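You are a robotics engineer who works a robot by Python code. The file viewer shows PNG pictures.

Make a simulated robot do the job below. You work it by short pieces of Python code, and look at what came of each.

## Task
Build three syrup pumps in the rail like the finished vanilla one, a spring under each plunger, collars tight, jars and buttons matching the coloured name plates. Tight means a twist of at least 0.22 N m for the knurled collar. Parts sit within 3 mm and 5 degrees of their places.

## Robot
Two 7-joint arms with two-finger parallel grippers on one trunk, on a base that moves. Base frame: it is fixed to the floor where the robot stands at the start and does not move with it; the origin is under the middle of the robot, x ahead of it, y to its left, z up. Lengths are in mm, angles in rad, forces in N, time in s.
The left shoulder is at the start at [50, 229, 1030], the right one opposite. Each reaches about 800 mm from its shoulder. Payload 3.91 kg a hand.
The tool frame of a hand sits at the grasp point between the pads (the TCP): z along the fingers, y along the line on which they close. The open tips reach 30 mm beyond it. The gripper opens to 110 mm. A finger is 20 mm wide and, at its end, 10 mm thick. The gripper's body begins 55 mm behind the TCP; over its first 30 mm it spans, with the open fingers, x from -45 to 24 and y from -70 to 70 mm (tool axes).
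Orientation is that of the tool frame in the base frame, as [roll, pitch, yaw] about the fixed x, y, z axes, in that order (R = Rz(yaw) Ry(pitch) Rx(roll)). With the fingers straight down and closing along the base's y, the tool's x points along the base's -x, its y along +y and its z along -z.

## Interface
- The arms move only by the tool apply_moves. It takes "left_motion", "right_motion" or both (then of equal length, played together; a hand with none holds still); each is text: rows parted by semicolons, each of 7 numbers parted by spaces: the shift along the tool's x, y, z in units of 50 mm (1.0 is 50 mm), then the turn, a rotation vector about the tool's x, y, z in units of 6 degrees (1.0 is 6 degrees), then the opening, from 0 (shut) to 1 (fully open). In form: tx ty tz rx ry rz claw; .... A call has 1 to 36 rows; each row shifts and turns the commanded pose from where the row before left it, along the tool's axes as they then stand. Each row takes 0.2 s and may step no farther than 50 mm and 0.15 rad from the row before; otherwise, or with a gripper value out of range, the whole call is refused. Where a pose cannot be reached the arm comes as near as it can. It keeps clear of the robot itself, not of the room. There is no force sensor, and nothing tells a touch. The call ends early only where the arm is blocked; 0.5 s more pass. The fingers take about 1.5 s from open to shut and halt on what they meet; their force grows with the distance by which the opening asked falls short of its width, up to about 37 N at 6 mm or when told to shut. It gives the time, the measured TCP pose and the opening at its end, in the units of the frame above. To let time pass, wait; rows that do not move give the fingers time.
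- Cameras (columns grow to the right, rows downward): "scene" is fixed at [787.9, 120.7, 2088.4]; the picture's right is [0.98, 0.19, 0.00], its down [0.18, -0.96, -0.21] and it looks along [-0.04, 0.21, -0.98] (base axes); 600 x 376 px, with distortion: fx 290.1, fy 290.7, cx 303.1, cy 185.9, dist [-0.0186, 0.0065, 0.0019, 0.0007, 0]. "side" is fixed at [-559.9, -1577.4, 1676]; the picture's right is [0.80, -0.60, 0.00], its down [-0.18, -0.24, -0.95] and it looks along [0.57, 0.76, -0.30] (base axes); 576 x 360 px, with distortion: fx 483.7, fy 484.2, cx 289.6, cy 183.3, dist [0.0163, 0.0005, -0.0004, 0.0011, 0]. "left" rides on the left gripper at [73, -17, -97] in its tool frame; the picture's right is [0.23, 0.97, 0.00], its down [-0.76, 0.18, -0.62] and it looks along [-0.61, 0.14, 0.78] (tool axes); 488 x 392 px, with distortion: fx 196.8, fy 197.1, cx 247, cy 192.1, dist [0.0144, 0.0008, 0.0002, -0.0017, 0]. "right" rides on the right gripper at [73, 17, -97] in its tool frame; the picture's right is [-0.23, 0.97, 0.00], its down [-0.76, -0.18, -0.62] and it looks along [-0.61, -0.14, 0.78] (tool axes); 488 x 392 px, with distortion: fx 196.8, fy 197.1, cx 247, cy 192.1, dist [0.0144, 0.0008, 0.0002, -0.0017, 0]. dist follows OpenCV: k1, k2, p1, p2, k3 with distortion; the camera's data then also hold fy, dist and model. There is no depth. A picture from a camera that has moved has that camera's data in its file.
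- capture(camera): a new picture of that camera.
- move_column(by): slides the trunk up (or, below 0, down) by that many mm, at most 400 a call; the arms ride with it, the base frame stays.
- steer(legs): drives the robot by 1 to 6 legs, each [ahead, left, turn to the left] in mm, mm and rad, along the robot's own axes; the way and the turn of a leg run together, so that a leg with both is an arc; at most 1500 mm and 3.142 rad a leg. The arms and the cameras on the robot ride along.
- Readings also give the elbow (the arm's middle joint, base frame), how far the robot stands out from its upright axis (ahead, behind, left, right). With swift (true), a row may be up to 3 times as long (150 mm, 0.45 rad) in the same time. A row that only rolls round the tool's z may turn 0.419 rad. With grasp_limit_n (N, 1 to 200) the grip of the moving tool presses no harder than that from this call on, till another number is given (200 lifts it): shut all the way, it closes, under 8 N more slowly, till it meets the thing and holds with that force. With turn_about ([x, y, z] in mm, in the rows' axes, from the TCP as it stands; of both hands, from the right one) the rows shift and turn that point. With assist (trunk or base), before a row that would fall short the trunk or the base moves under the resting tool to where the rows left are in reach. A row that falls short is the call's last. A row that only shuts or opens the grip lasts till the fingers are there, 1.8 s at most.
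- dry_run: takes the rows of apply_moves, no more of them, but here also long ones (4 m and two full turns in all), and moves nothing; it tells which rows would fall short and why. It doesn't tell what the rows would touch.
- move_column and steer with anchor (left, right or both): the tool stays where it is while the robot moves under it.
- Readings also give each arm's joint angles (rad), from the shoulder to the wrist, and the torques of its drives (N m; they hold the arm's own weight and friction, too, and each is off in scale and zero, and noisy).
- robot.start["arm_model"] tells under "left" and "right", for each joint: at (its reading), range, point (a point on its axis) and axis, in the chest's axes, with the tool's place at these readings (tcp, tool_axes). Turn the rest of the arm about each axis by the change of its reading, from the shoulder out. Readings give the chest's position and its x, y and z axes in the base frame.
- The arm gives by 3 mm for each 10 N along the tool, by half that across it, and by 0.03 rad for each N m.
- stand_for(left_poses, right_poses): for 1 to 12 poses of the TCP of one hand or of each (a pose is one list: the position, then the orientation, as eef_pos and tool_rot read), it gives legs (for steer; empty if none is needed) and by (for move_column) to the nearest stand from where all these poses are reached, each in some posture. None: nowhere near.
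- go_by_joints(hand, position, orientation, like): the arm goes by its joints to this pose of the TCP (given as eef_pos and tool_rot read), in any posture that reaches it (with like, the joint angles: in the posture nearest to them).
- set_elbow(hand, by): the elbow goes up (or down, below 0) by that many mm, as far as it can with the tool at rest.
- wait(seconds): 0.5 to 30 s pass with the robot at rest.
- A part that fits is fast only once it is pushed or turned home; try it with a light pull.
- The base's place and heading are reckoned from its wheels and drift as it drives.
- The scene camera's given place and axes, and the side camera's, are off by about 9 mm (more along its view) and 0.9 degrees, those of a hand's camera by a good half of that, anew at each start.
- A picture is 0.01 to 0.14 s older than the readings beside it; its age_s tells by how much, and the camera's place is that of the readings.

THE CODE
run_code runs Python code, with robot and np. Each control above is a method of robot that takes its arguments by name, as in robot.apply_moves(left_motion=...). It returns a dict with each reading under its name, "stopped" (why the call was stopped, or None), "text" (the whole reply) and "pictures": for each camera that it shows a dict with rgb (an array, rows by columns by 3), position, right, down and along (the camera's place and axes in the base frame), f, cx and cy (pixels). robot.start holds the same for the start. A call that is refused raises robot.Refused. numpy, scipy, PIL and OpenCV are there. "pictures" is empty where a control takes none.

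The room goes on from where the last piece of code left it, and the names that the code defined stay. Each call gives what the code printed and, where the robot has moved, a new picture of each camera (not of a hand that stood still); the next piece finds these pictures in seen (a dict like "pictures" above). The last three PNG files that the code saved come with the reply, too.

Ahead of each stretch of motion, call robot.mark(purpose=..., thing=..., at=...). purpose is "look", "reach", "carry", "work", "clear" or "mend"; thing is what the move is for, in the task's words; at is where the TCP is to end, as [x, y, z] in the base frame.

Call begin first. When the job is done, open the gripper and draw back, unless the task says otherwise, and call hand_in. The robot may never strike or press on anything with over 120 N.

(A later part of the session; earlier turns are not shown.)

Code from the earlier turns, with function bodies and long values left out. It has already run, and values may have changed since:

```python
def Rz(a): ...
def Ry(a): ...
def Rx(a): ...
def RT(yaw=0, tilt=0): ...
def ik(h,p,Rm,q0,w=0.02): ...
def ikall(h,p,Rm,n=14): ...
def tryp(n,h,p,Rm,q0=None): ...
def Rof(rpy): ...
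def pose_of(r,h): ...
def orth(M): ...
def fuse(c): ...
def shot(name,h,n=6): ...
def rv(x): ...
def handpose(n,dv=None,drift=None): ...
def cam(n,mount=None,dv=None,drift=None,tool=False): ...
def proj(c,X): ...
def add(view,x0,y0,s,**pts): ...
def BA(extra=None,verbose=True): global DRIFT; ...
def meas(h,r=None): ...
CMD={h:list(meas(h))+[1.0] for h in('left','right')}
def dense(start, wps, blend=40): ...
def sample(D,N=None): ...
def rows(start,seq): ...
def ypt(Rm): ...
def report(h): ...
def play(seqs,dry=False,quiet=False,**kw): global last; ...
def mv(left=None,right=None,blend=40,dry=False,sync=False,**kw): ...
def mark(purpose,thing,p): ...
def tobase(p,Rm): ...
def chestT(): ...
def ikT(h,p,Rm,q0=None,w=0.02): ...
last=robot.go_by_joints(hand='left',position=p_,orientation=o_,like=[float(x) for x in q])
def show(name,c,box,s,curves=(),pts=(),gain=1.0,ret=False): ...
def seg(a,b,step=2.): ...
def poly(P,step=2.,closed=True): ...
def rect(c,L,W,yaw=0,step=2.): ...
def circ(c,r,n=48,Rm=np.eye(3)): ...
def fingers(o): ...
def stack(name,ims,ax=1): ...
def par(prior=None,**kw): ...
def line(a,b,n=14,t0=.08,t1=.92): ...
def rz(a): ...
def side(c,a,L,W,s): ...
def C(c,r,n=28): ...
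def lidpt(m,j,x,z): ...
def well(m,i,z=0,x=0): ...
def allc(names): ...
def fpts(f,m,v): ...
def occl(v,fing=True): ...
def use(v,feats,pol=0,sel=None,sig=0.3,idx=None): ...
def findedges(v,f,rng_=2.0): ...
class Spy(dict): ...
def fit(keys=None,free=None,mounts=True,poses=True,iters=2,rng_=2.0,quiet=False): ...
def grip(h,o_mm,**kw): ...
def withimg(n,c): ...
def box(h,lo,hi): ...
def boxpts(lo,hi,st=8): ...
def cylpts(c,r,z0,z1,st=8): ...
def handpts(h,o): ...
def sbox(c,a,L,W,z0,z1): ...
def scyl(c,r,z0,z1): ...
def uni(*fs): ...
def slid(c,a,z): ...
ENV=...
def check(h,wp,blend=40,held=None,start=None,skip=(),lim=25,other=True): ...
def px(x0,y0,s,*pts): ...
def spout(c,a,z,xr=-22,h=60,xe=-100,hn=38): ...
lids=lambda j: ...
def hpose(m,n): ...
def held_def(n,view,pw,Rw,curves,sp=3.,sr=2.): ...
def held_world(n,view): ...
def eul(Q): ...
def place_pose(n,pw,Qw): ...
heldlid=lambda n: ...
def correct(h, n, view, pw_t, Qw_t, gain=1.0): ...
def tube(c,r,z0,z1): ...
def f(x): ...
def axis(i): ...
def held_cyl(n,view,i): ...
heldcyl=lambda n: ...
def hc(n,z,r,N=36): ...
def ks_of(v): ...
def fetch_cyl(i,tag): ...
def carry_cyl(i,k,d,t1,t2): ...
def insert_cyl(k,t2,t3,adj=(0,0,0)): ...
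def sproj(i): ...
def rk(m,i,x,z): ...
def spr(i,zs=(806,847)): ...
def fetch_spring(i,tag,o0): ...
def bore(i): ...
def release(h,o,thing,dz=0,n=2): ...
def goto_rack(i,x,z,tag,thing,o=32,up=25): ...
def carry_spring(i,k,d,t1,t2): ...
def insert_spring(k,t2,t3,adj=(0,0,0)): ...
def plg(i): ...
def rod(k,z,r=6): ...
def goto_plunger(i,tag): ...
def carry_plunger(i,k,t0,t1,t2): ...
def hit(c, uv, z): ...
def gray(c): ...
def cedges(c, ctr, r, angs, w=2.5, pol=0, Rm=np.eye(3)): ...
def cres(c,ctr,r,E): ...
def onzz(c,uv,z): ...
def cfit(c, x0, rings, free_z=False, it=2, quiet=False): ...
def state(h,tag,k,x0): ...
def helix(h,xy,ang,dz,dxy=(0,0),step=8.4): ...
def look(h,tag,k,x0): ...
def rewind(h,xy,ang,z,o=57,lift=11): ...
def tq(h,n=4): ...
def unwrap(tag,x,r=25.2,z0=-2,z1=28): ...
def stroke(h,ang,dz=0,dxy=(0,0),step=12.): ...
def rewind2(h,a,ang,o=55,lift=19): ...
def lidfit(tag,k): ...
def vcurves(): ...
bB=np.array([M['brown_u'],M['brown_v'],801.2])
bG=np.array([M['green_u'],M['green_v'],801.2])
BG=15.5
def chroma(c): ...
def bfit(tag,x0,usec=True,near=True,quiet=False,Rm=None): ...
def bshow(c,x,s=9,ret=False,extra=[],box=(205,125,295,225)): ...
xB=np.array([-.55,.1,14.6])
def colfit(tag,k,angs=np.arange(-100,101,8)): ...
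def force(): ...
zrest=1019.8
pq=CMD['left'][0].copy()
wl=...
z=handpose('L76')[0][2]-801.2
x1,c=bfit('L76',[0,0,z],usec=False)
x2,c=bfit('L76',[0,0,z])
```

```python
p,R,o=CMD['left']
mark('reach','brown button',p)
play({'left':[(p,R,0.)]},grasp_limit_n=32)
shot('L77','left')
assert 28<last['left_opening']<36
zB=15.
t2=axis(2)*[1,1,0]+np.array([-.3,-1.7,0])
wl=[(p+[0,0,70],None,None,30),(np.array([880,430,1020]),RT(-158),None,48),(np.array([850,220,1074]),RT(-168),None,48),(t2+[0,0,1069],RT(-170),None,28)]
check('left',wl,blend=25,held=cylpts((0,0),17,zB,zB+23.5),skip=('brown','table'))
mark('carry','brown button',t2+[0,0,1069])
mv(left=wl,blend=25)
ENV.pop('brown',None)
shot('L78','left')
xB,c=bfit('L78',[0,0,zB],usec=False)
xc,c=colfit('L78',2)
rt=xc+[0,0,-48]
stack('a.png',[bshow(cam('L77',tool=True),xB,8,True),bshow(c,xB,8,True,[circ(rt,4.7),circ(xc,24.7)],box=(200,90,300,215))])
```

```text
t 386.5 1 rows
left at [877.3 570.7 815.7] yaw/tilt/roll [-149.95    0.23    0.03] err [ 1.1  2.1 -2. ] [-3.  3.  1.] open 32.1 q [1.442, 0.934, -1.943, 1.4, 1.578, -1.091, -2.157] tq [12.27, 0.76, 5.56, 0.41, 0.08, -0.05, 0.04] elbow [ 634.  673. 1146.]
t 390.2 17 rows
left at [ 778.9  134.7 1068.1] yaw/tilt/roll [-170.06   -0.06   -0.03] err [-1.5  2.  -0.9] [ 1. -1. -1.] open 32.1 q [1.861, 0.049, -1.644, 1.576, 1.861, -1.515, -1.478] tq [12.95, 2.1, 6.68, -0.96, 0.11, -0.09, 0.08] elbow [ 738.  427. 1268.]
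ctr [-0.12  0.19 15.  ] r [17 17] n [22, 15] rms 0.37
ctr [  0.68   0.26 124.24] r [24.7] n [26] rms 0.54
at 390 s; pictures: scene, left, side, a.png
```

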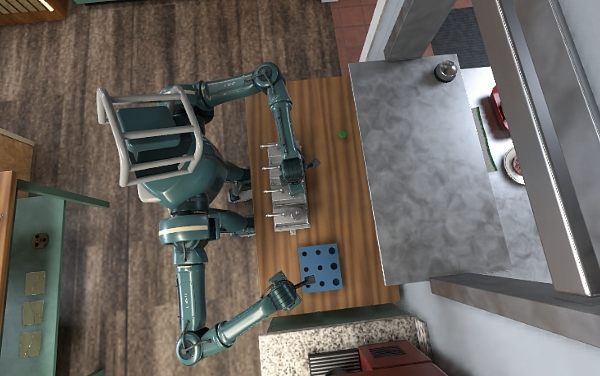

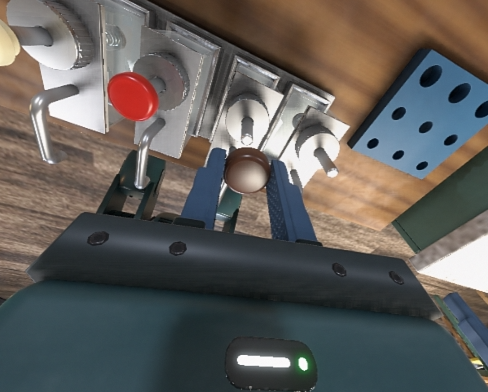

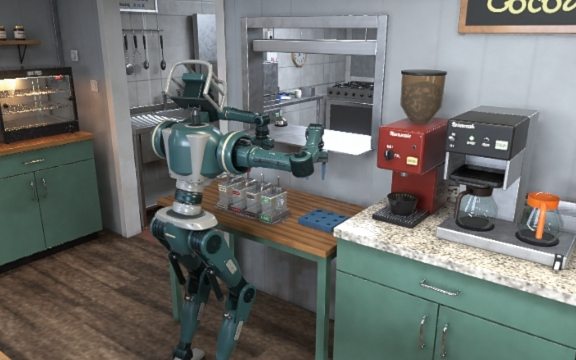

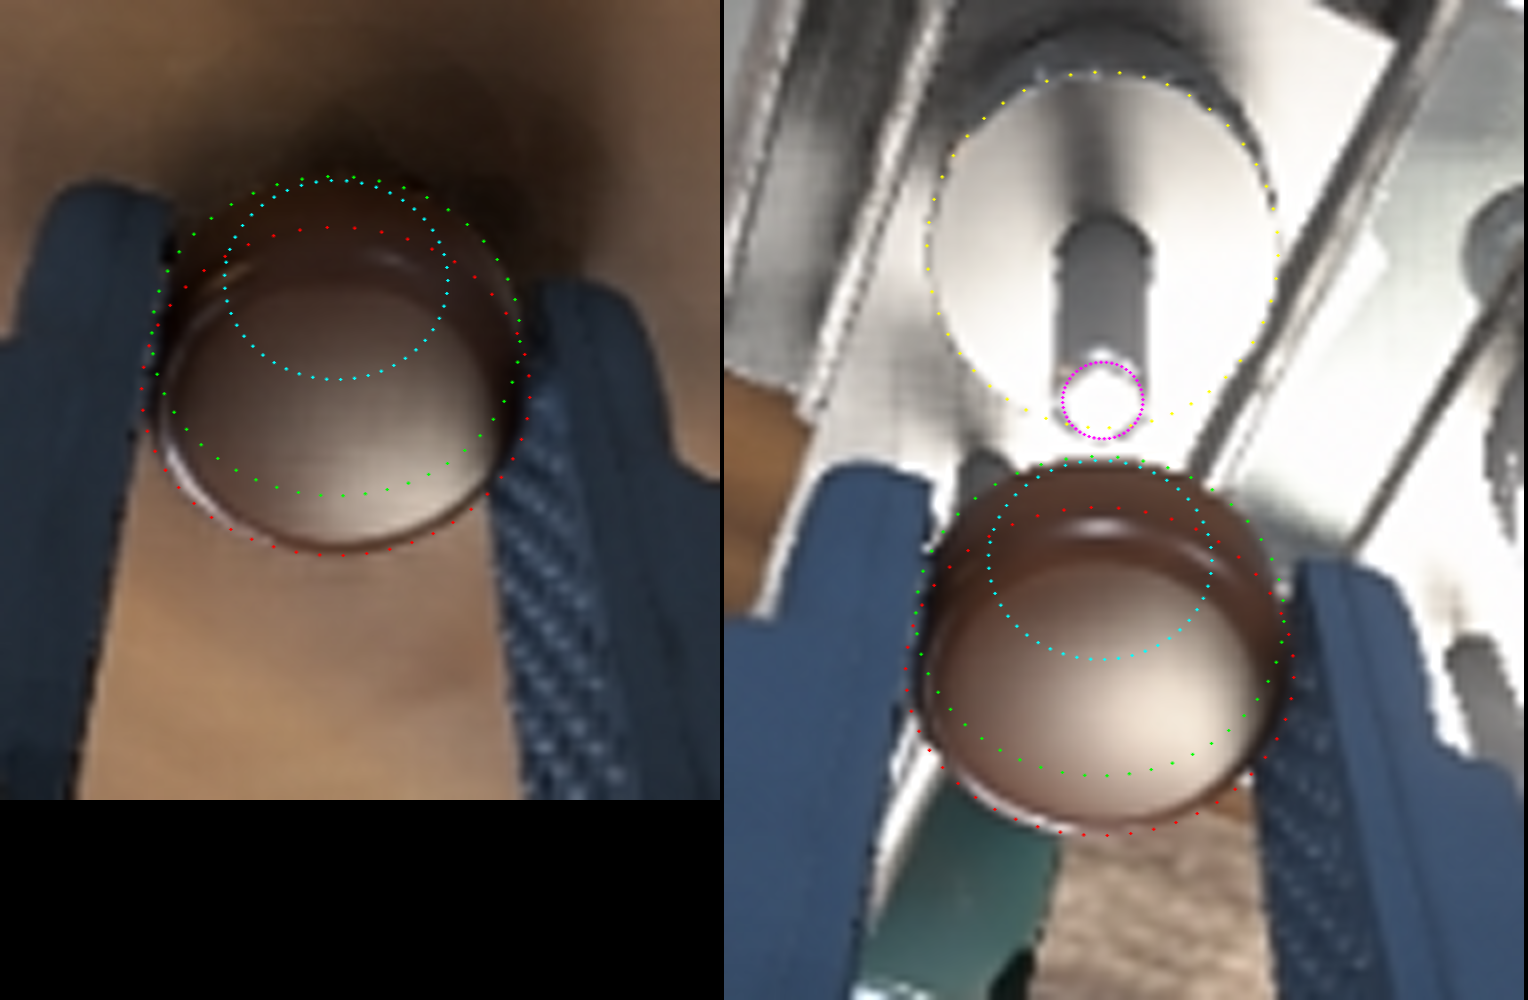

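```python
pc,Rc,o=CMD['left']
p2=pc+Rc@np.array([.7,0,0])+np.array([0,0,-34.5])
mark('carry','brown button',p2+[0,0,-14])
mv(left=[(p2,None,None,12)],blend=1)
shot('L79','left')
xc2,c=colfit('L79',2)
d=xc2[:2]+np.array([-.1,-.1])-xB[:2];print('offset',d)
bshow(c,xB,8,False,[circ(xc2,24.7),circ(xc2,7)],box=(200,100,300,205))
e0=meas('left')[0][2]-CMD['left'][0][2];t0=last['left_joint torques'][0]
def force():
    p=meas('left')[0];t=last['left_joint torques']
    return p[2],(p[2]-CMD['left'][0][2]-e0)/.3,(t0-t[0])/.34
if np.linalg.norm(d)<1.5:
    p3=p2+Rc@np.array([.8*d[0],.8*d[1],0])
    mv(left=[(p3+[0,0,-2],None,None,2),(p3+[0,0,-9],None,None,3.5)],blend=1)
    print(np.round(force(),1))
```

```text
t 391.7 5 rows
left at [ 780.3  134.4 1032.9] yaw/tilt/roll [-170.06   -0.06   -0.03] err [-0.8  1.6 -1.6] [ 1. -1. -1.] open 32.1 q [1.819, 0.045, -1.702, 1.595, 1.819, -1.45, -1.468] tq [12.4, 1.54, 6.06, -0.83, -0.08, 0.02, 0.1] elbow [ 738.  430. 1254.]
ctr [-0.04 -0.07 89.62] r [24.7] n [25] rms 0.4
offset [-0.02 -0.35]
t 393.0 5 rows
left at [ 780.8  135.4 1024.7] yaw/tilt/roll [-170.06   -0.06   -0.03] err [-0.2  2.3 -0.8] [ 1. -1. -1.] open 32.1 q [1.803, 0.047, -1.712, 1.6, 1.801, -1.438, -1.463] tq [12.12, 1.26, 6.16, -0.81, -0.01, -0.01, 0.02] elbow [ 741.  429. 1251.]
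[1024.7    2.7    0.8]
at 393 s; pictures: scene, left, side, a.png
```

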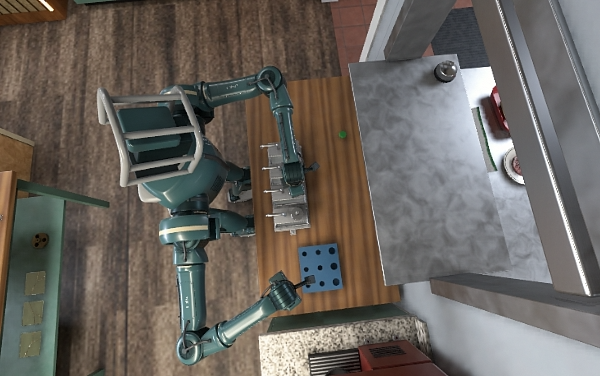

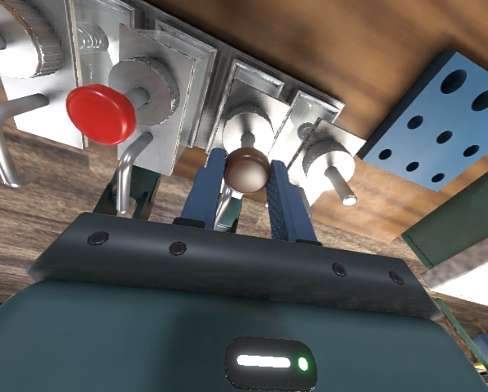

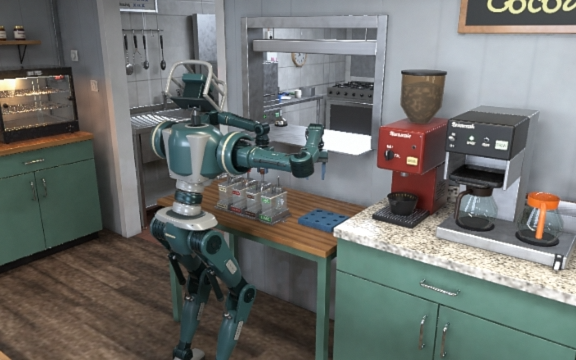

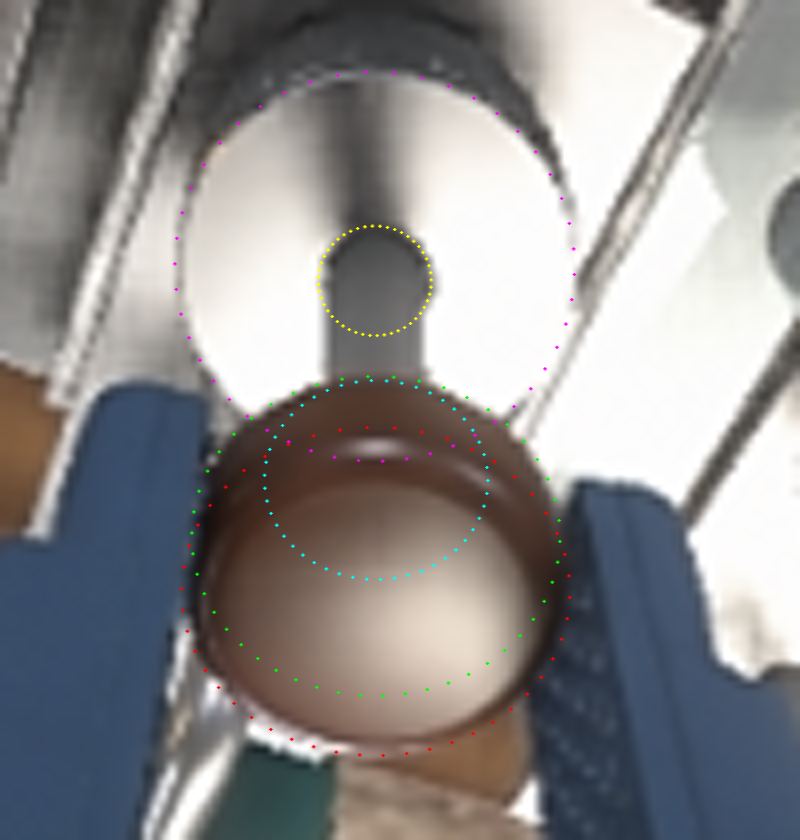

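```python
pq=CMD['left'][0].copy();pq[2]=1010.8
mark('work','brown button',pq)
mv(left=[(pq,None,None,5)],blend=1)
print('press',np.round(force(),1))
shot('L80','left')
zrest=1020.0
pq[2]=zrest+21
mark('work','brown button',pq)
mv(left=[(pq-[0,0,4],None,None,9),(pq,None,None,2.1)],blend=1)
print('pull',np.round(force(),1))
shot('L81','left')
stack('a.png',[bshow(cam(t,tool=True),xB,7,True,box=(200,100,300,205)) for t in('L80','L81')])
```

```text
t 394.1 5 rows
left at [ 780.2  134.6 1017.7] yaw/tilt/roll [-170.06   -0.06    0.21] err [-0.8  1.5  6.9] [-3. -2. -1.] open 32.1 q [1.789, 0.047, -1.717, 1.602, 1.785, -1.428, -1.461] tq [6.48, -0.09, 0.73, -0.02, -0.18, 0.03, 0.04] elbow [ 744.  430. 1245.]
press [1017.7   28.3   17.4]
t 395.8 7 rows
left at [ 780.4  135.1 1038.2] yaw/tilt/roll [-170.12   -0.06   -0.09] err [-0.6  2.  -2.8] [ 2. -1. -2.] open 32.1 q [1.831, 0.051, -1.696, 1.595, 1.831, -1.457, -1.471] tq [14.23, 1.86, 7.33, -1.18, -0.01, -0.08, 0.07] elbow [ 741.  431. 1260.]
pull [1038.2   -4.    -5.4]
at 396 s; pictures: scene, left, side, a.png
```

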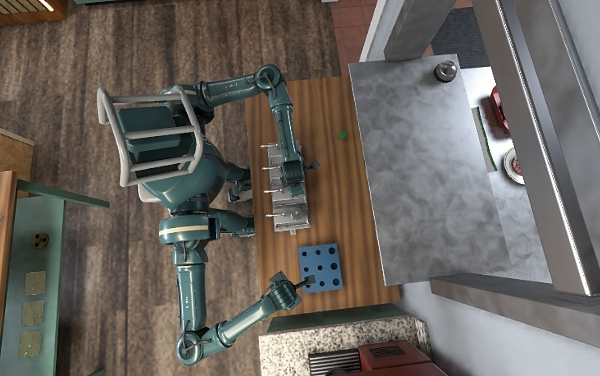

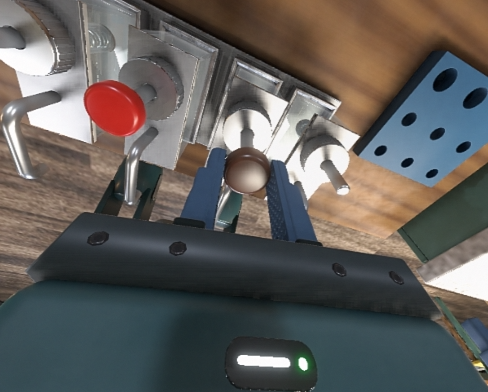

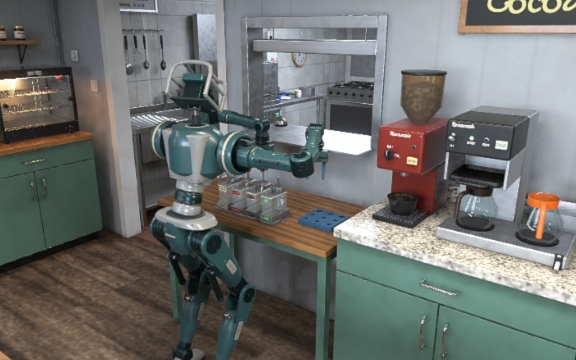

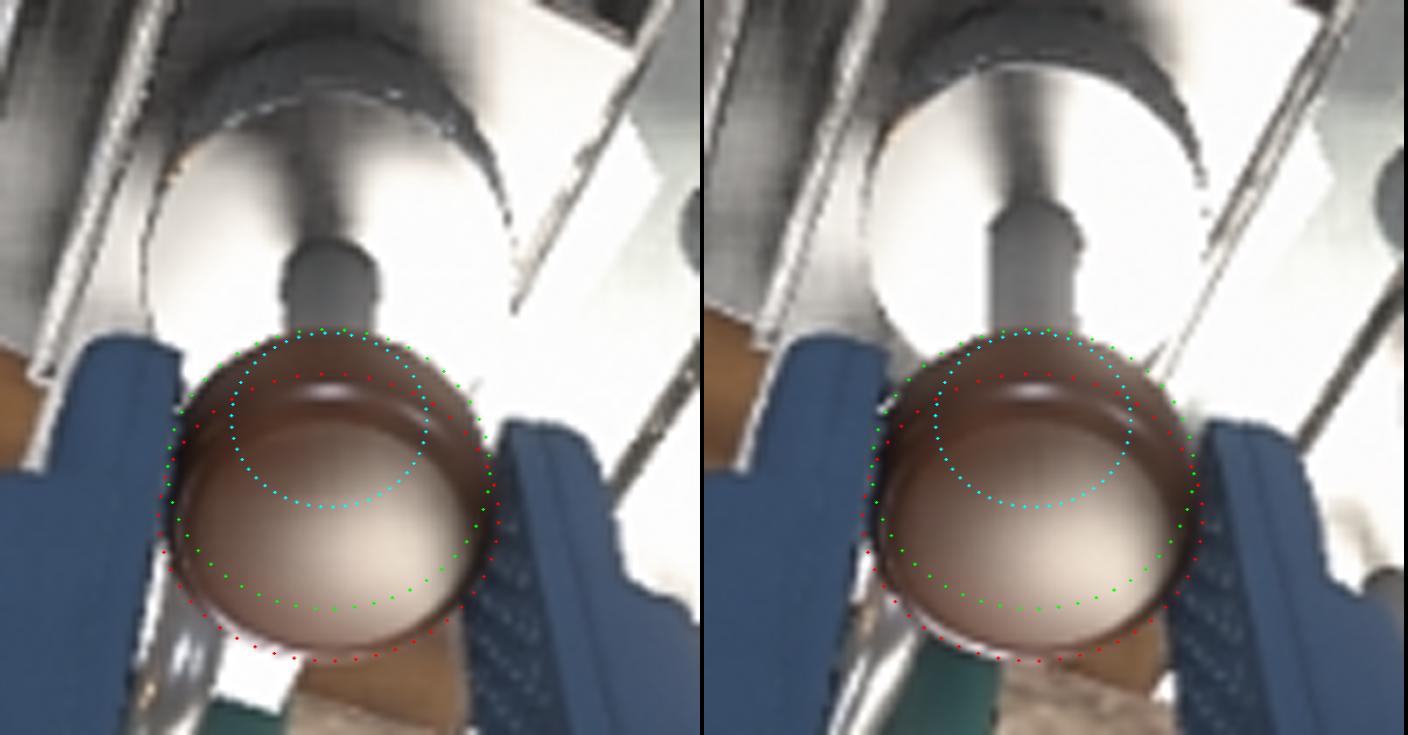

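```python
pq=CMD['left'][0].copy();pq[2]=zrest-2
mark('work','brown button',pq)
mv(left=[(pq+[0,0,4],None,None,9),(pq,None,None,4)],blend=1)
print(np.round(force(),1))
release('left',48,'brown button')
shot('L82','left')
ENV['b2']=scyl(axis(2),17,981,1005)
for tilt in(14,18):
    RG=RT(0,tilt);g=bG+[0,0,-6]-21*RG[:,2]+np.array([-.8,-1.8,1.2])
    wl=[(pq+[0,0,45],None,None,25),(np.array([850,260,1062]),RT(-110),50,48),(np.array([930,390,980]),RT(-25,tilt*.7),None,48),(g-70*RG[:,2],RG,None,45),(g,None,None,22)]
    print(tilt,g)
    check('left',wl,blend=20,skip=(),lim=45)
    mv(left=wl,blend=20,dry=True)
    print(ikT('left',g,RG,np.array([1.3,.6,-1.8,1.3,1.4,-1.1,.8])))
    print(ikT('left',axis(1)*[1,1,0]+np.array([-7,0,1015]),RG,np.array([1.7,0,-1.7,1.5,1.7,-1.4,1.7])))
```

```text
t 397.0 5 rows
left at [ 782.1  135.2 1018.4] yaw/tilt/roll [-170.12   -0.06    0.03] err [1.1 2.1 0.4] [-0. -1. -2.] open 32.1 q [1.794, 0.047, -1.721, 1.602, 1.792, -1.428, -1.463] tq [11.02, 0.55, 5.19, -0.6, -0.06, -0.02, 0.07] elbow [ 741.  431. 1245.]
[1018.4    6.7    4.1]
14 [1029.57  408.35  816.78]
   ('fing', 'b2') 5.7 [ 781.  133. 1020.]
   ('fing', 'green') 7.6 [1030.  408.  817.]
   ('fing', 'table') 8.2 [1030.  408.  817.]
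   ('fing', 'r2') 16.8 [ 781.  133. 1020.]
   ('fing', 'b3') 27.3 [ 827.  218. 1062.]
   ('wrist', 'shelf') 29.4 [1018.  408.  861.]
   ('fing', 'l2') 38.3 [ 781.  133. 1020.]
   ('fing', 'r3') 40.6 [ 823.  210. 1062.]
   ('fing', 'van') 43.8 [ 876.  302. 1036.]
29 rows: every row is in reach
(array([ 1.32,  0.34, -1.74,  0.82,  1.43, -1.01,  0.54]), np.float64(0.029601257235314597), np.float64(0.007215275401656377), array([ 724.55,  521.93, 1103.36]))
(array([ 1.8 , -0.27, -1.72,  1.42,  1.58, -1.42,  1.67]), np.float64(0.004885776206382419), np.float64(0.0014078777657080788), array([ 726.57,  334.84, 1245.57]))
18 [1028.16  408.35  816.37]
   ('fing', 'b2') 5.7 [ 781.  133. 1020.]
   ('fing', 'green') 7.6 [1028.  408.  816.]
   ('fing', 'table') 7.8 [1028.  408.  816.]
   ('fing', 'r2') 16.8 [ 781.  133. 1020.]
   ('fing', 'b3') 27.3 [ 827.  218. 1062.]
   ('fing', 'l2') 38.3 [ 781.  133. 1020.]
   ('fing', 'r3') 40.6 [ 823.  210. 1062.]
   ('fing', 'van') 43.7 [ 876.  302. 1035.]
29 rows: every row is in reach
(array([ 1.32,  0.39, -1.76,  0.93,  1.35, -0.94,  0.64]), np.float64(0.018874390168459054), np.float64(0.003630804439613193), array([ 719.98,  536.71, 1105.39]))
(array([ 1.82, -0.27, -1.74,  1.46,  1.52, -1.41,  1.73]), np.float64(0.0037722670438241654), np.float64(0.0014961329890580922), array([ 724.78,  333.15, 1250.82]))
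at 398 s; pictures: scene, left, side
```

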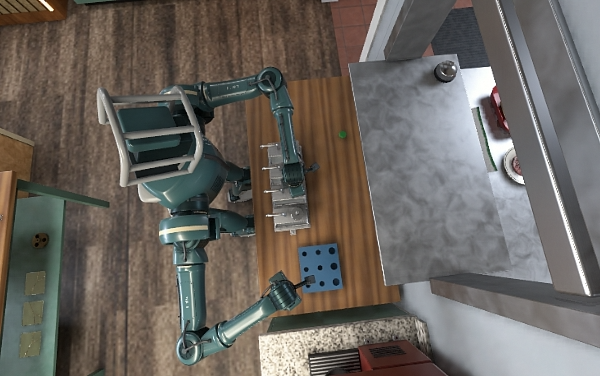

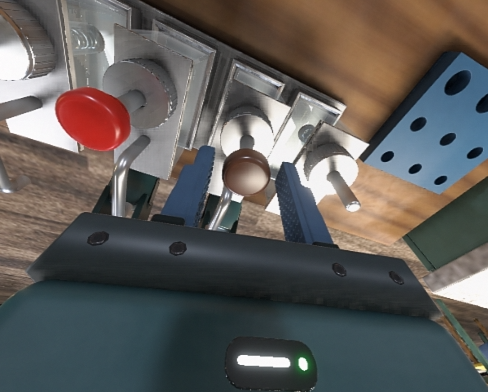

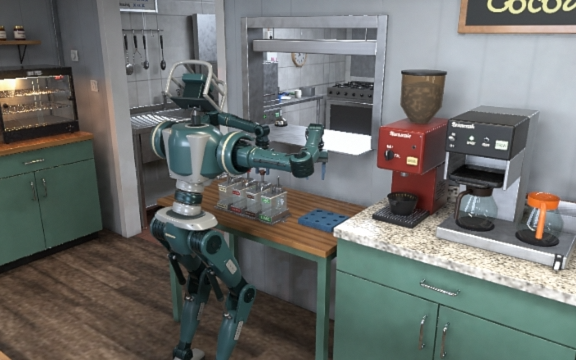

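```python
tilt=20
RG=RT(0,tilt);g=bG+[0,0,-6]-21*RG[:,2]+np.array([-.8,-1.8,1.2])
wl=[(pq+[0,0,45],None,None,25),(np.array([850,260,1062]),RT(-110),50,48),(np.array([930,390,980]),RT(-25,tilt*.7),None,48),(g-70*RG[:,2],RG,None,45),(g,None,None,22)]
check('left',wl,blend=20,skip=(),lim=45)
mark('reach','green button',g)
mv(left=wl,blend=20)
shot('L83','left')
p,R=handpose('L83')[:2]
Rm=R.T@RT(0)   # button frame (z down) in the tool frame
x0=RT(0).T@(bG-p);print(x0)
xG,c=bfit('L83',x0,Rm=Rm)
print('head centre in tool',Rm@(xG+[0,0,6]))
bshow(c,xG,8,box=(200,115,300,215))
```

```text
('fing', 'b2') 5.7 [ 781.  133. 1020.]
   ('fing', 'table') 7.5 [1027.  408.  816.]
   ('fing', 'green') 7.6 [1027.  408.  818.]
   ('fing', 'r2') 16.8 [ 781.  133. 1020.]
   ('fing', 'b3') 27.3 [ 827.  218. 1062.]
   ('fing', 'l2') 38.3 [ 781.  133. 1020.]
   ('fing', 'r3') 40.6 [ 823.  210. 1062.]
   ('fing', 'van') 43.6 [ 876.  302. 1035.]
t 404.3 29 rows
left at [1028.3  408.9  815.4] yaw/tilt/roll [-0.51 19.82  0.09] err [ 0.8  0.6 -0.7] [ 2.  3. -8.] open 49.2 q [1.447, 0.38, -2.049, 0.983, 1.524, -0.791, 0.707] tq [16.23, 0.58, 4.24, -0.62, -0.2, 0.28, 0.06] elbow [ 727.  533. 1133.]
[-7.43  1.52 14.29]
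ctr [-9.78  2.15 14.29] r [17 17] n [26, 12] rms 0.52
head centre in tool [-2.29  2.2  22.41]
at 404 s; pictures: scene, left, side, a.png
```

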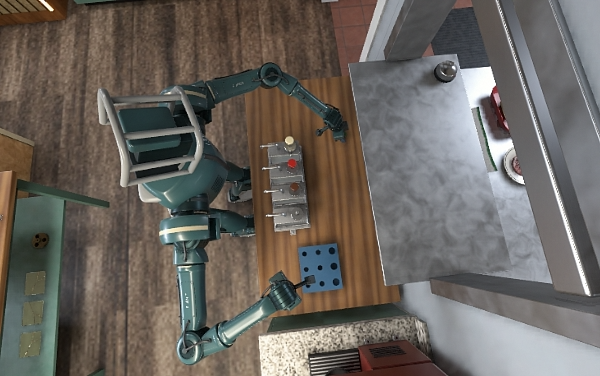

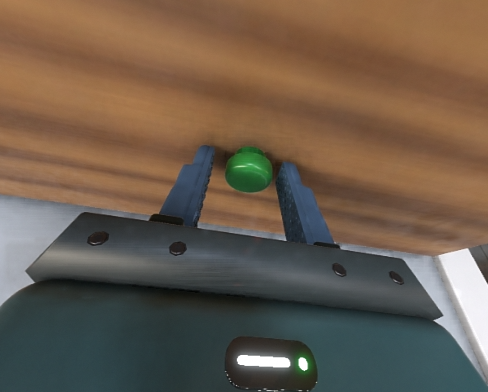

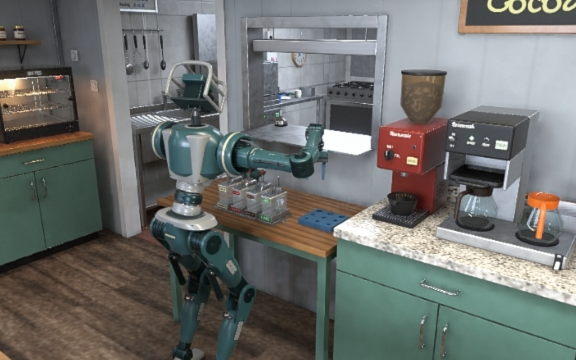

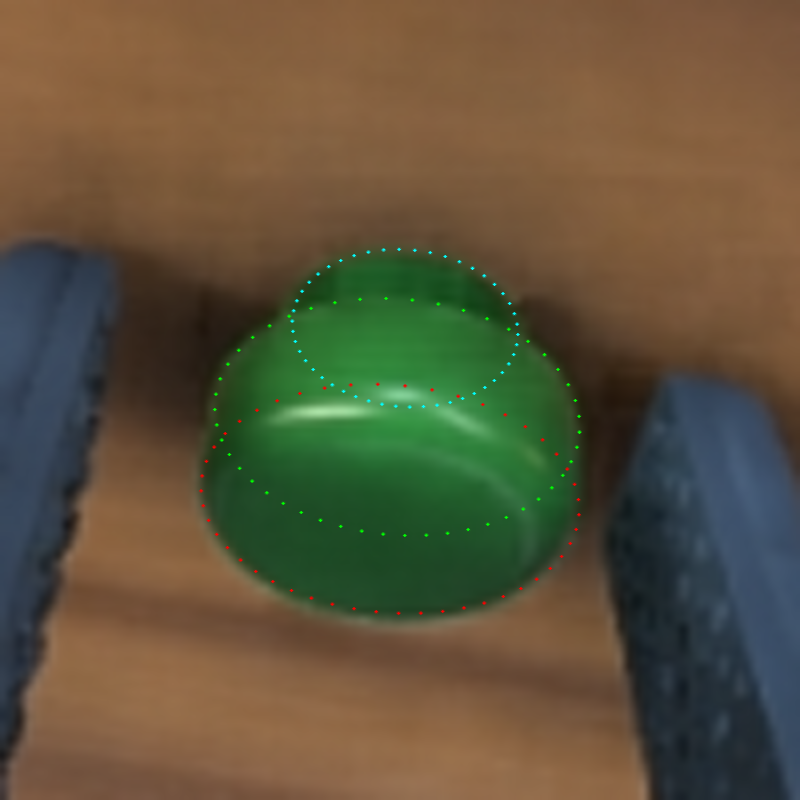

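```python
p,R,o=CMD['left']
p1=p+R@np.array([-1.6,2.0,.6])
mark('reach','green button',p1)
play({'left':[(p1,R,42/110),(p1,R,0.)]},grasp_limit_n=32)
shot('L84','left')
assert 28<last['left_opening']<36
ph,Rh=handpose('L84')[:2]
Rm=Rh.T@RT(0);zG=ph[2]-801.2
xG,c0=bfit('L84',[-8,0,zG],Rm=Rm)
off=RT(0)@xG;print('button top from TCP',off)
t1=axis(1)*[1,1,0]+np.array([.3,-2.,0])-off*[1,1,0];t1[2]=992+18+23.5+zG+1.2
wl=[(p1+[-12,0,60],None,None,28),(np.array([935,370,985]),None,None,48),(np.array([860,140,1058]),None,None,48),(t1,None,None,30)]
hp=(Rm@(cylpts((xG[0],xG[1]),17,zG,zG+23.5)).T).T
check('left',wl,blend=25,held=hp,skip=('green','table'),lim=45)
mv(left=wl,blend=25,dry=True)
bshow(c0,xG,8,box=(200,115,300,215))
```

```text
t 405.4 2 rows
left at [1029.3  411.1  814.8] yaw/tilt/roll [ 0.12 19.94 -0.03] err [ 0.1  0.8 -1.3] [-1.  1.  2.] open 32.1 q [1.443, 0.377, -2.046, 0.969, 1.527, -0.794, 0.703] tq [16.36, -0.18, 4.32, -1.01, -0.16, 0.08, 0.08] elbow [ 727.  532. 1134.]
ctr [-7.49  0.44 13.77] r [17 17] n [26, 12] rms 0.6
button top from TCP [  7.49   0.44 -13.77]
   ('held', 'r1') 20.1 [ 781.   44. 1049.]
   ('fing', 'r1') 26.0 [ 781.   44. 1049.]
   ('cam', 'van') 29.3 [940. 370. 978.]
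   ('fing', 'b2') 29.4 [ 811.   81. 1053.]
   ('held', 'b2') 31.8 [ 821.   93. 1054.]
   ('held', 'l1') 40.8 [ 773.   35. 1048.]
17 rows: every row is in reach
at 405 s; pictures: scene, left, side, a.png
```

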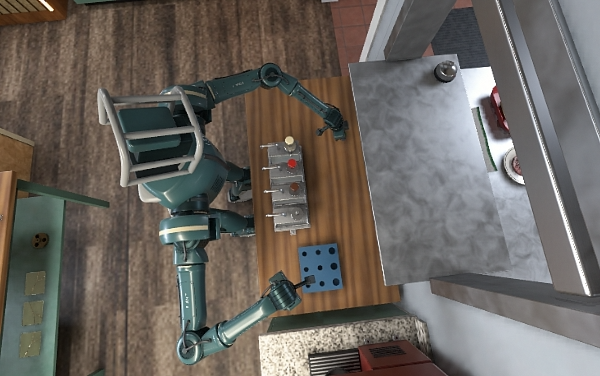

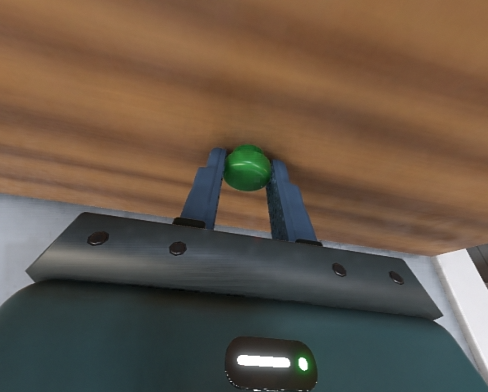

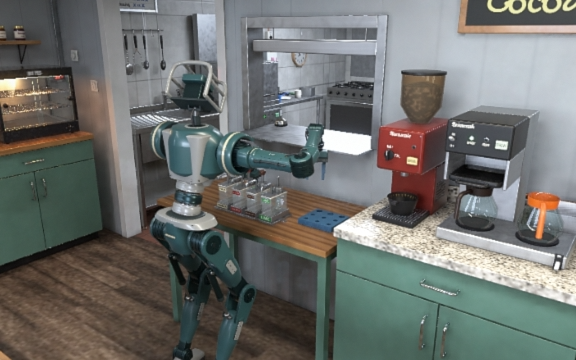

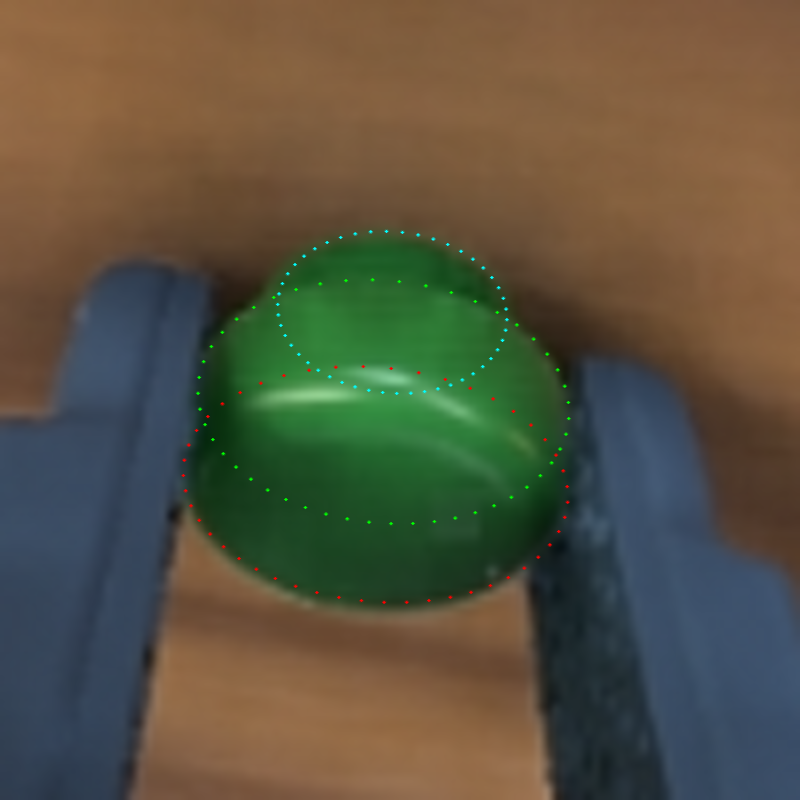

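```python
wl=[(p1+[-12,0,60],None,None,28),(np.array([945,385,1000]),None,None,48),(np.array([865,140,1062]),None,None,48),(t1,None,None,30)]
check('left',wl,blend=25,held=hp,skip=('green','table'),lim=45)
mark('carry','green button',t1)
mv(left=wl,blend=25)
ENV.pop('green',None)
shot('L85','left')
xG2,c=bfit('L85',xG,Rm=Rm)
def turned(tag):
    c=dict(cam(tag,tool=True));Rc=Rm.T@c['R'];c.update(position=Rm.T@c['position'],R=Rc,right=Rc[:,0],down=Rc[:,1],along=Rc[:,2]);return c
p,R=handpose('L85')[:2];Rb=R@Rm;print('button axis',Rb[:,2])
x0=Rb.T@(axis(1)*[1,1,0]+np.array([0,0,944])-p);print(x0)
xc,_=cfit(c,x0,[(0,24.7,np.r_[np.arange(60,165,7),np.arange(196,300,7)],0,False)],it=3)
rt=xc+[0,0,-48]
bshow(c,xG,9,False,[circ(rt,4.7),circ(xc,24.7),circ(xc,7)],box=(195,70,305,200))
```

```text
('held', 'r1') 20.4 [ 782.   45. 1050.]
   ('fing', 'r1') 26.3 [ 773.   35. 1048.]
   ('fing', 'b2') 31.7 [ 808.   75. 1054.]
   ('held', 'b2') 34.2 [ 819.   88. 1055.]
   ('held', 'l1') 40.8 [ 773.   35. 1048.]
t 409.2 17 rows
left at [ 771.8   37.8 1047.1] yaw/tilt/roll [-0.34 19.88  0.15] err [-1.7  2.5 -1.4] [ 2.  2. -5.] open 32.2 q [2.005, -0.286, -1.791, 1.477, 1.677, -1.33, 1.717] tq [10.43, 4.5, 5.63, -2.12, -0.24, -0.06, 0.0] elbow [ 707.  330. 1300.]
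ctr [-8.07  0.74 13.77] r [17 17] n [24, 11] rms 0.53
button axis [ 0.  0. -1.]
[ -8.93  -0.01 103.33]
ctr [ -8.13   0.18 103.33] r [24.7] n [29] rms 0.49
at 409 s; pictures: scene, left, side, a.png
```

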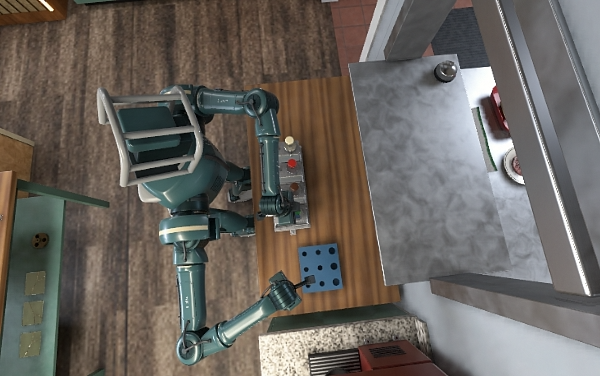

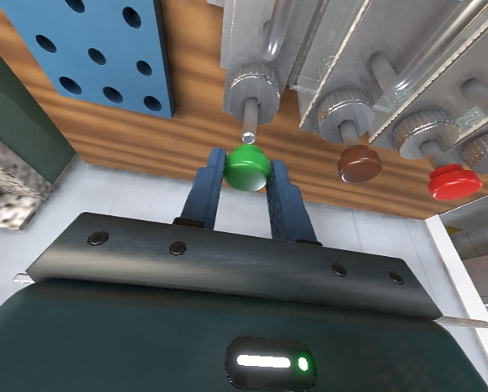

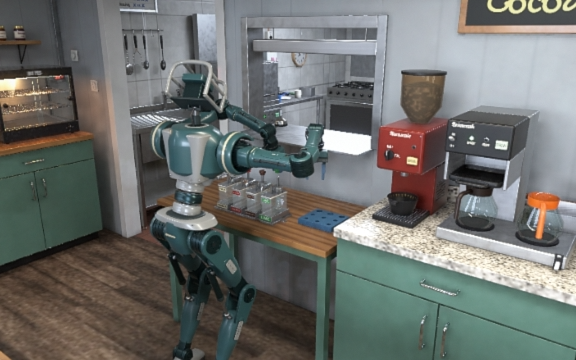

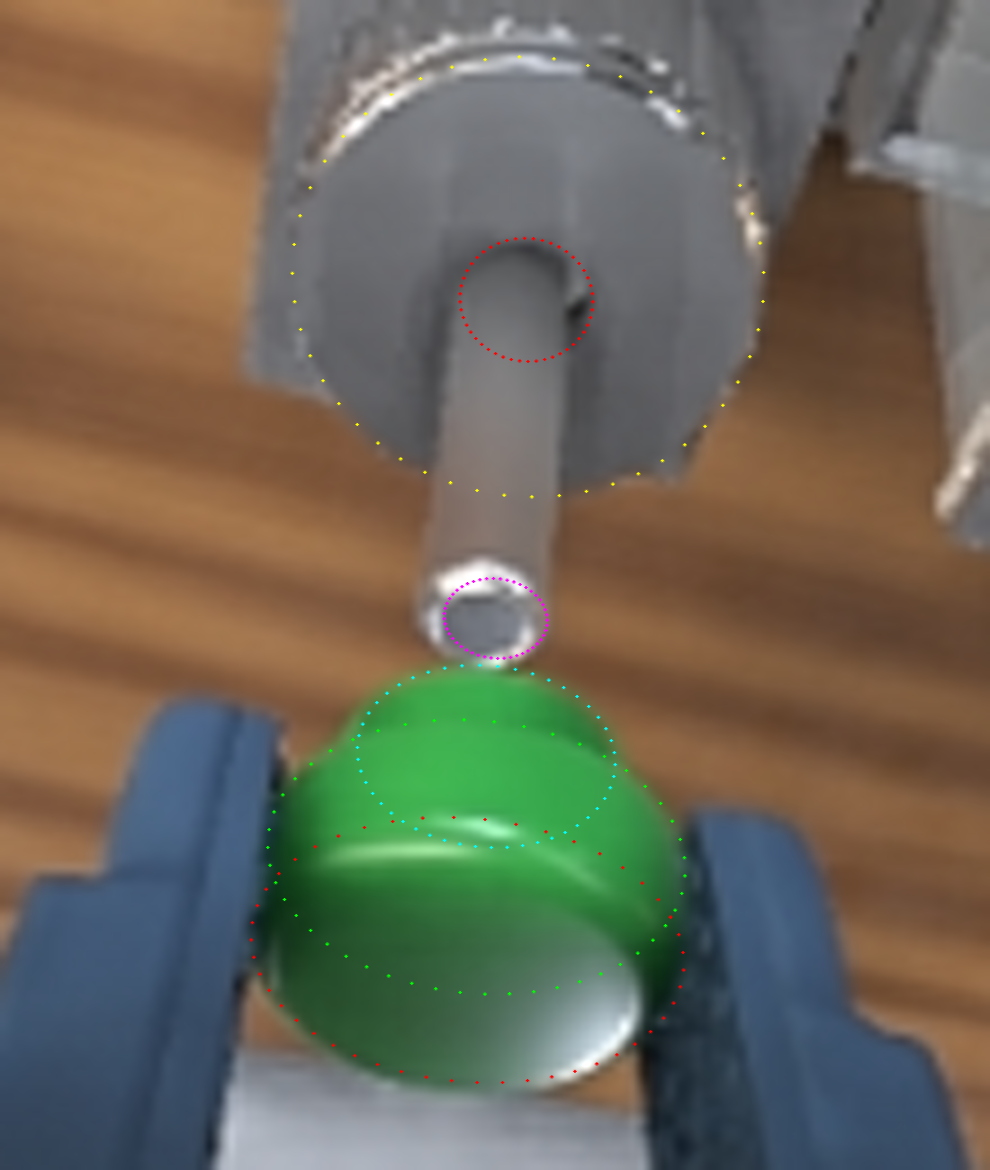

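```python
xG=np.array([-7.9,.15,13.77])
pc,Rc,o=CMD['left']
p2=pc+np.array([1.0,-.6,-15])
mark('carry','green button',p2+[0,0,-14])
mv(left=[(p2,None,None,7.6)],blend=1)
shot('L86','left');c=turned('L86')
p,R=handpose('L86')[:2];Rb=R@Rm
x0=Rb.T@(axis(1)*[1,1,0]+np.array([0,0,944])-p);print(x0)
xc2,_=cfit(c,x0,[(0,24.7,np.r_[np.arange(60,165,7),np.arange(196,300,7)],0,False)],it=3)
d=xc2[:2]+np.array([-.8,-.65])-xG[:2];print('offset',d)
bshow(c,xG,8,False,[circ(xc2+[-1.15,-1,-48],4.7),circ(xc2,24.7),circ(xc2,7)],box=(195,70,305,200))
e0=meas('left')[0][2]-CMD['left'][0][2];t0=last['left_joint torques'][0]
if np.linalg.norm(d)<1.5:
    p3=p2+RT(0)@np.array([.8*d[0],.8*d[1],0])
    mv(left=[(p3+[0,0,-2],None,None,2),(p3+[0,0,-8.5],None,None,3.3)],blend=1)
    print(np.round(force(),1))
```

```text
t 410.3 4 rows
left at [ 772.8   37.6 1031.3] yaw/tilt/roll [-0.34 19.88  0.15] err [-1.7  2.9 -2.2] [ 2.  2. -5.] open 32.2 q [1.977, -0.293, -1.815, 1.478, 1.653, -1.309, 1.731] tq [10.67, 3.42, 5.55, -1.81, -0.3, -0.06, 0.1] elbow [ 709.  325. 1292.]
[-7.88  0.36 88.06]
ctr [-6.81  0.35 88.06] r [24.7] n [29] rms 0.47
offset [ 0.29 -0.45]
t 411.6 5 rows
left at [ 773.5   37.4 1023.3] yaw/tilt/roll [-0.45 20.    0.09] err [-0.8  3.  -1.7] [ 1.  0. -7.] open 32.2 q [1.963, -0.298, -1.829, 1.478, 1.639, -1.299, 1.74] tq [11.23, 4.08, 5.83, -1.64, -0.26, -0.09, 0.07] elbow [ 712.  327. 1286.]
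[1023.3    1.7   -1.6]
at 412 s; pictures: scene, left, side, a.png
```

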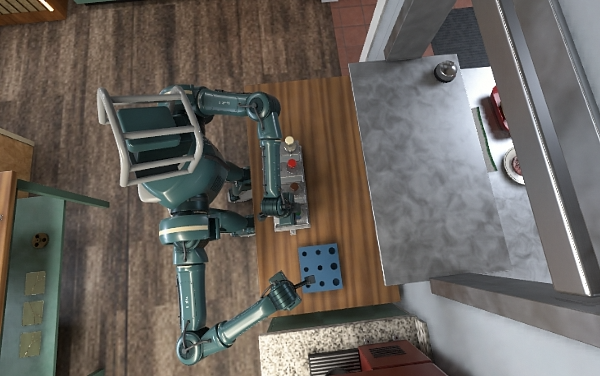

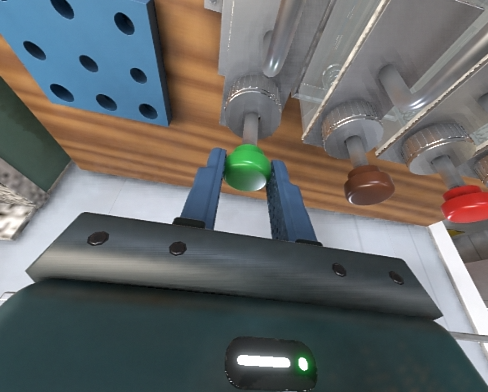

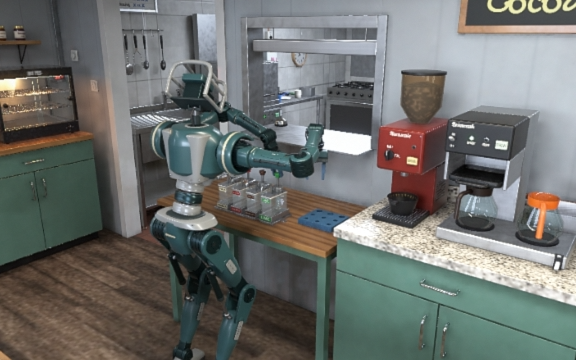

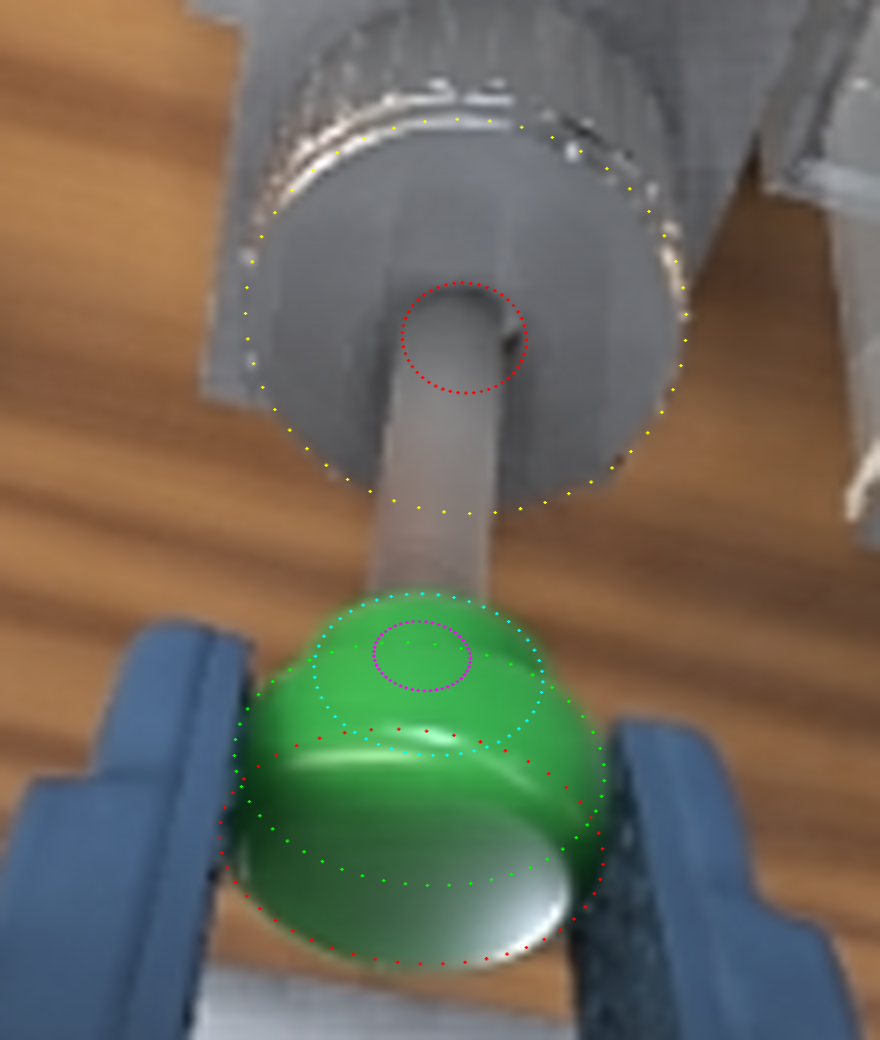

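```python
pq=CMD['left'][0].copy();pq[2]=1010.3
mark('work','green button',pq)
tb=np.array(last['left_joint torques'])
mv(left=[(pq,None,None,5)],blend=1)
print('press',np.round(force(),1))
shot('L87','left')
zrest=1019.3
pq[2]=zrest+21
mark('work','green button',pq)
mv(left=[(pq-[0,0,4],None,None,9),(pq,None,None,2.1)],blend=1)
print('pull',np.round(force(),1))
shot('L88','left')
stack('a.png',[bshow(turned(t),xG,7,True,box=(195,70,305,200)) for t in('L87','L88')])
```

```text
t 412.7 5 rows
left at [ 774.7   36.8 1017.4] yaw/tilt/roll [-0.4  20.45 -0.03] err [0.5 2.4 7.1] [-1. -8. -7.] open 32.2 q [1.962, -0.309, -1.855, 1.478, 1.634, -1.272, 1.752] tq [6.12, 0.63, 2.12, 0.51, 0.76, 0.3, 0.11] elbow [ 711.  321. 1287.]
press [1017.4   30.9   13.4]
t 414.4 7 rows
left at [ 773.9   36.6 1037.2] yaw/tilt/roll [-0.45 20.05  0.15] err [-0.3  2.2 -3.1] [ 2. -1. -7.] open 32.2 q [1.99, -0.293, -1.81, 1.473, 1.665, -1.314, 1.723] tq [12.3, 4.73, 6.48, -2.33, -0.41, -0.15, 0.05] elbow [ 707.  327. 1296.]
pull [1037.2   -3.1   -4.8]
at 414 s; pictures: scene, left, side, a.png
```

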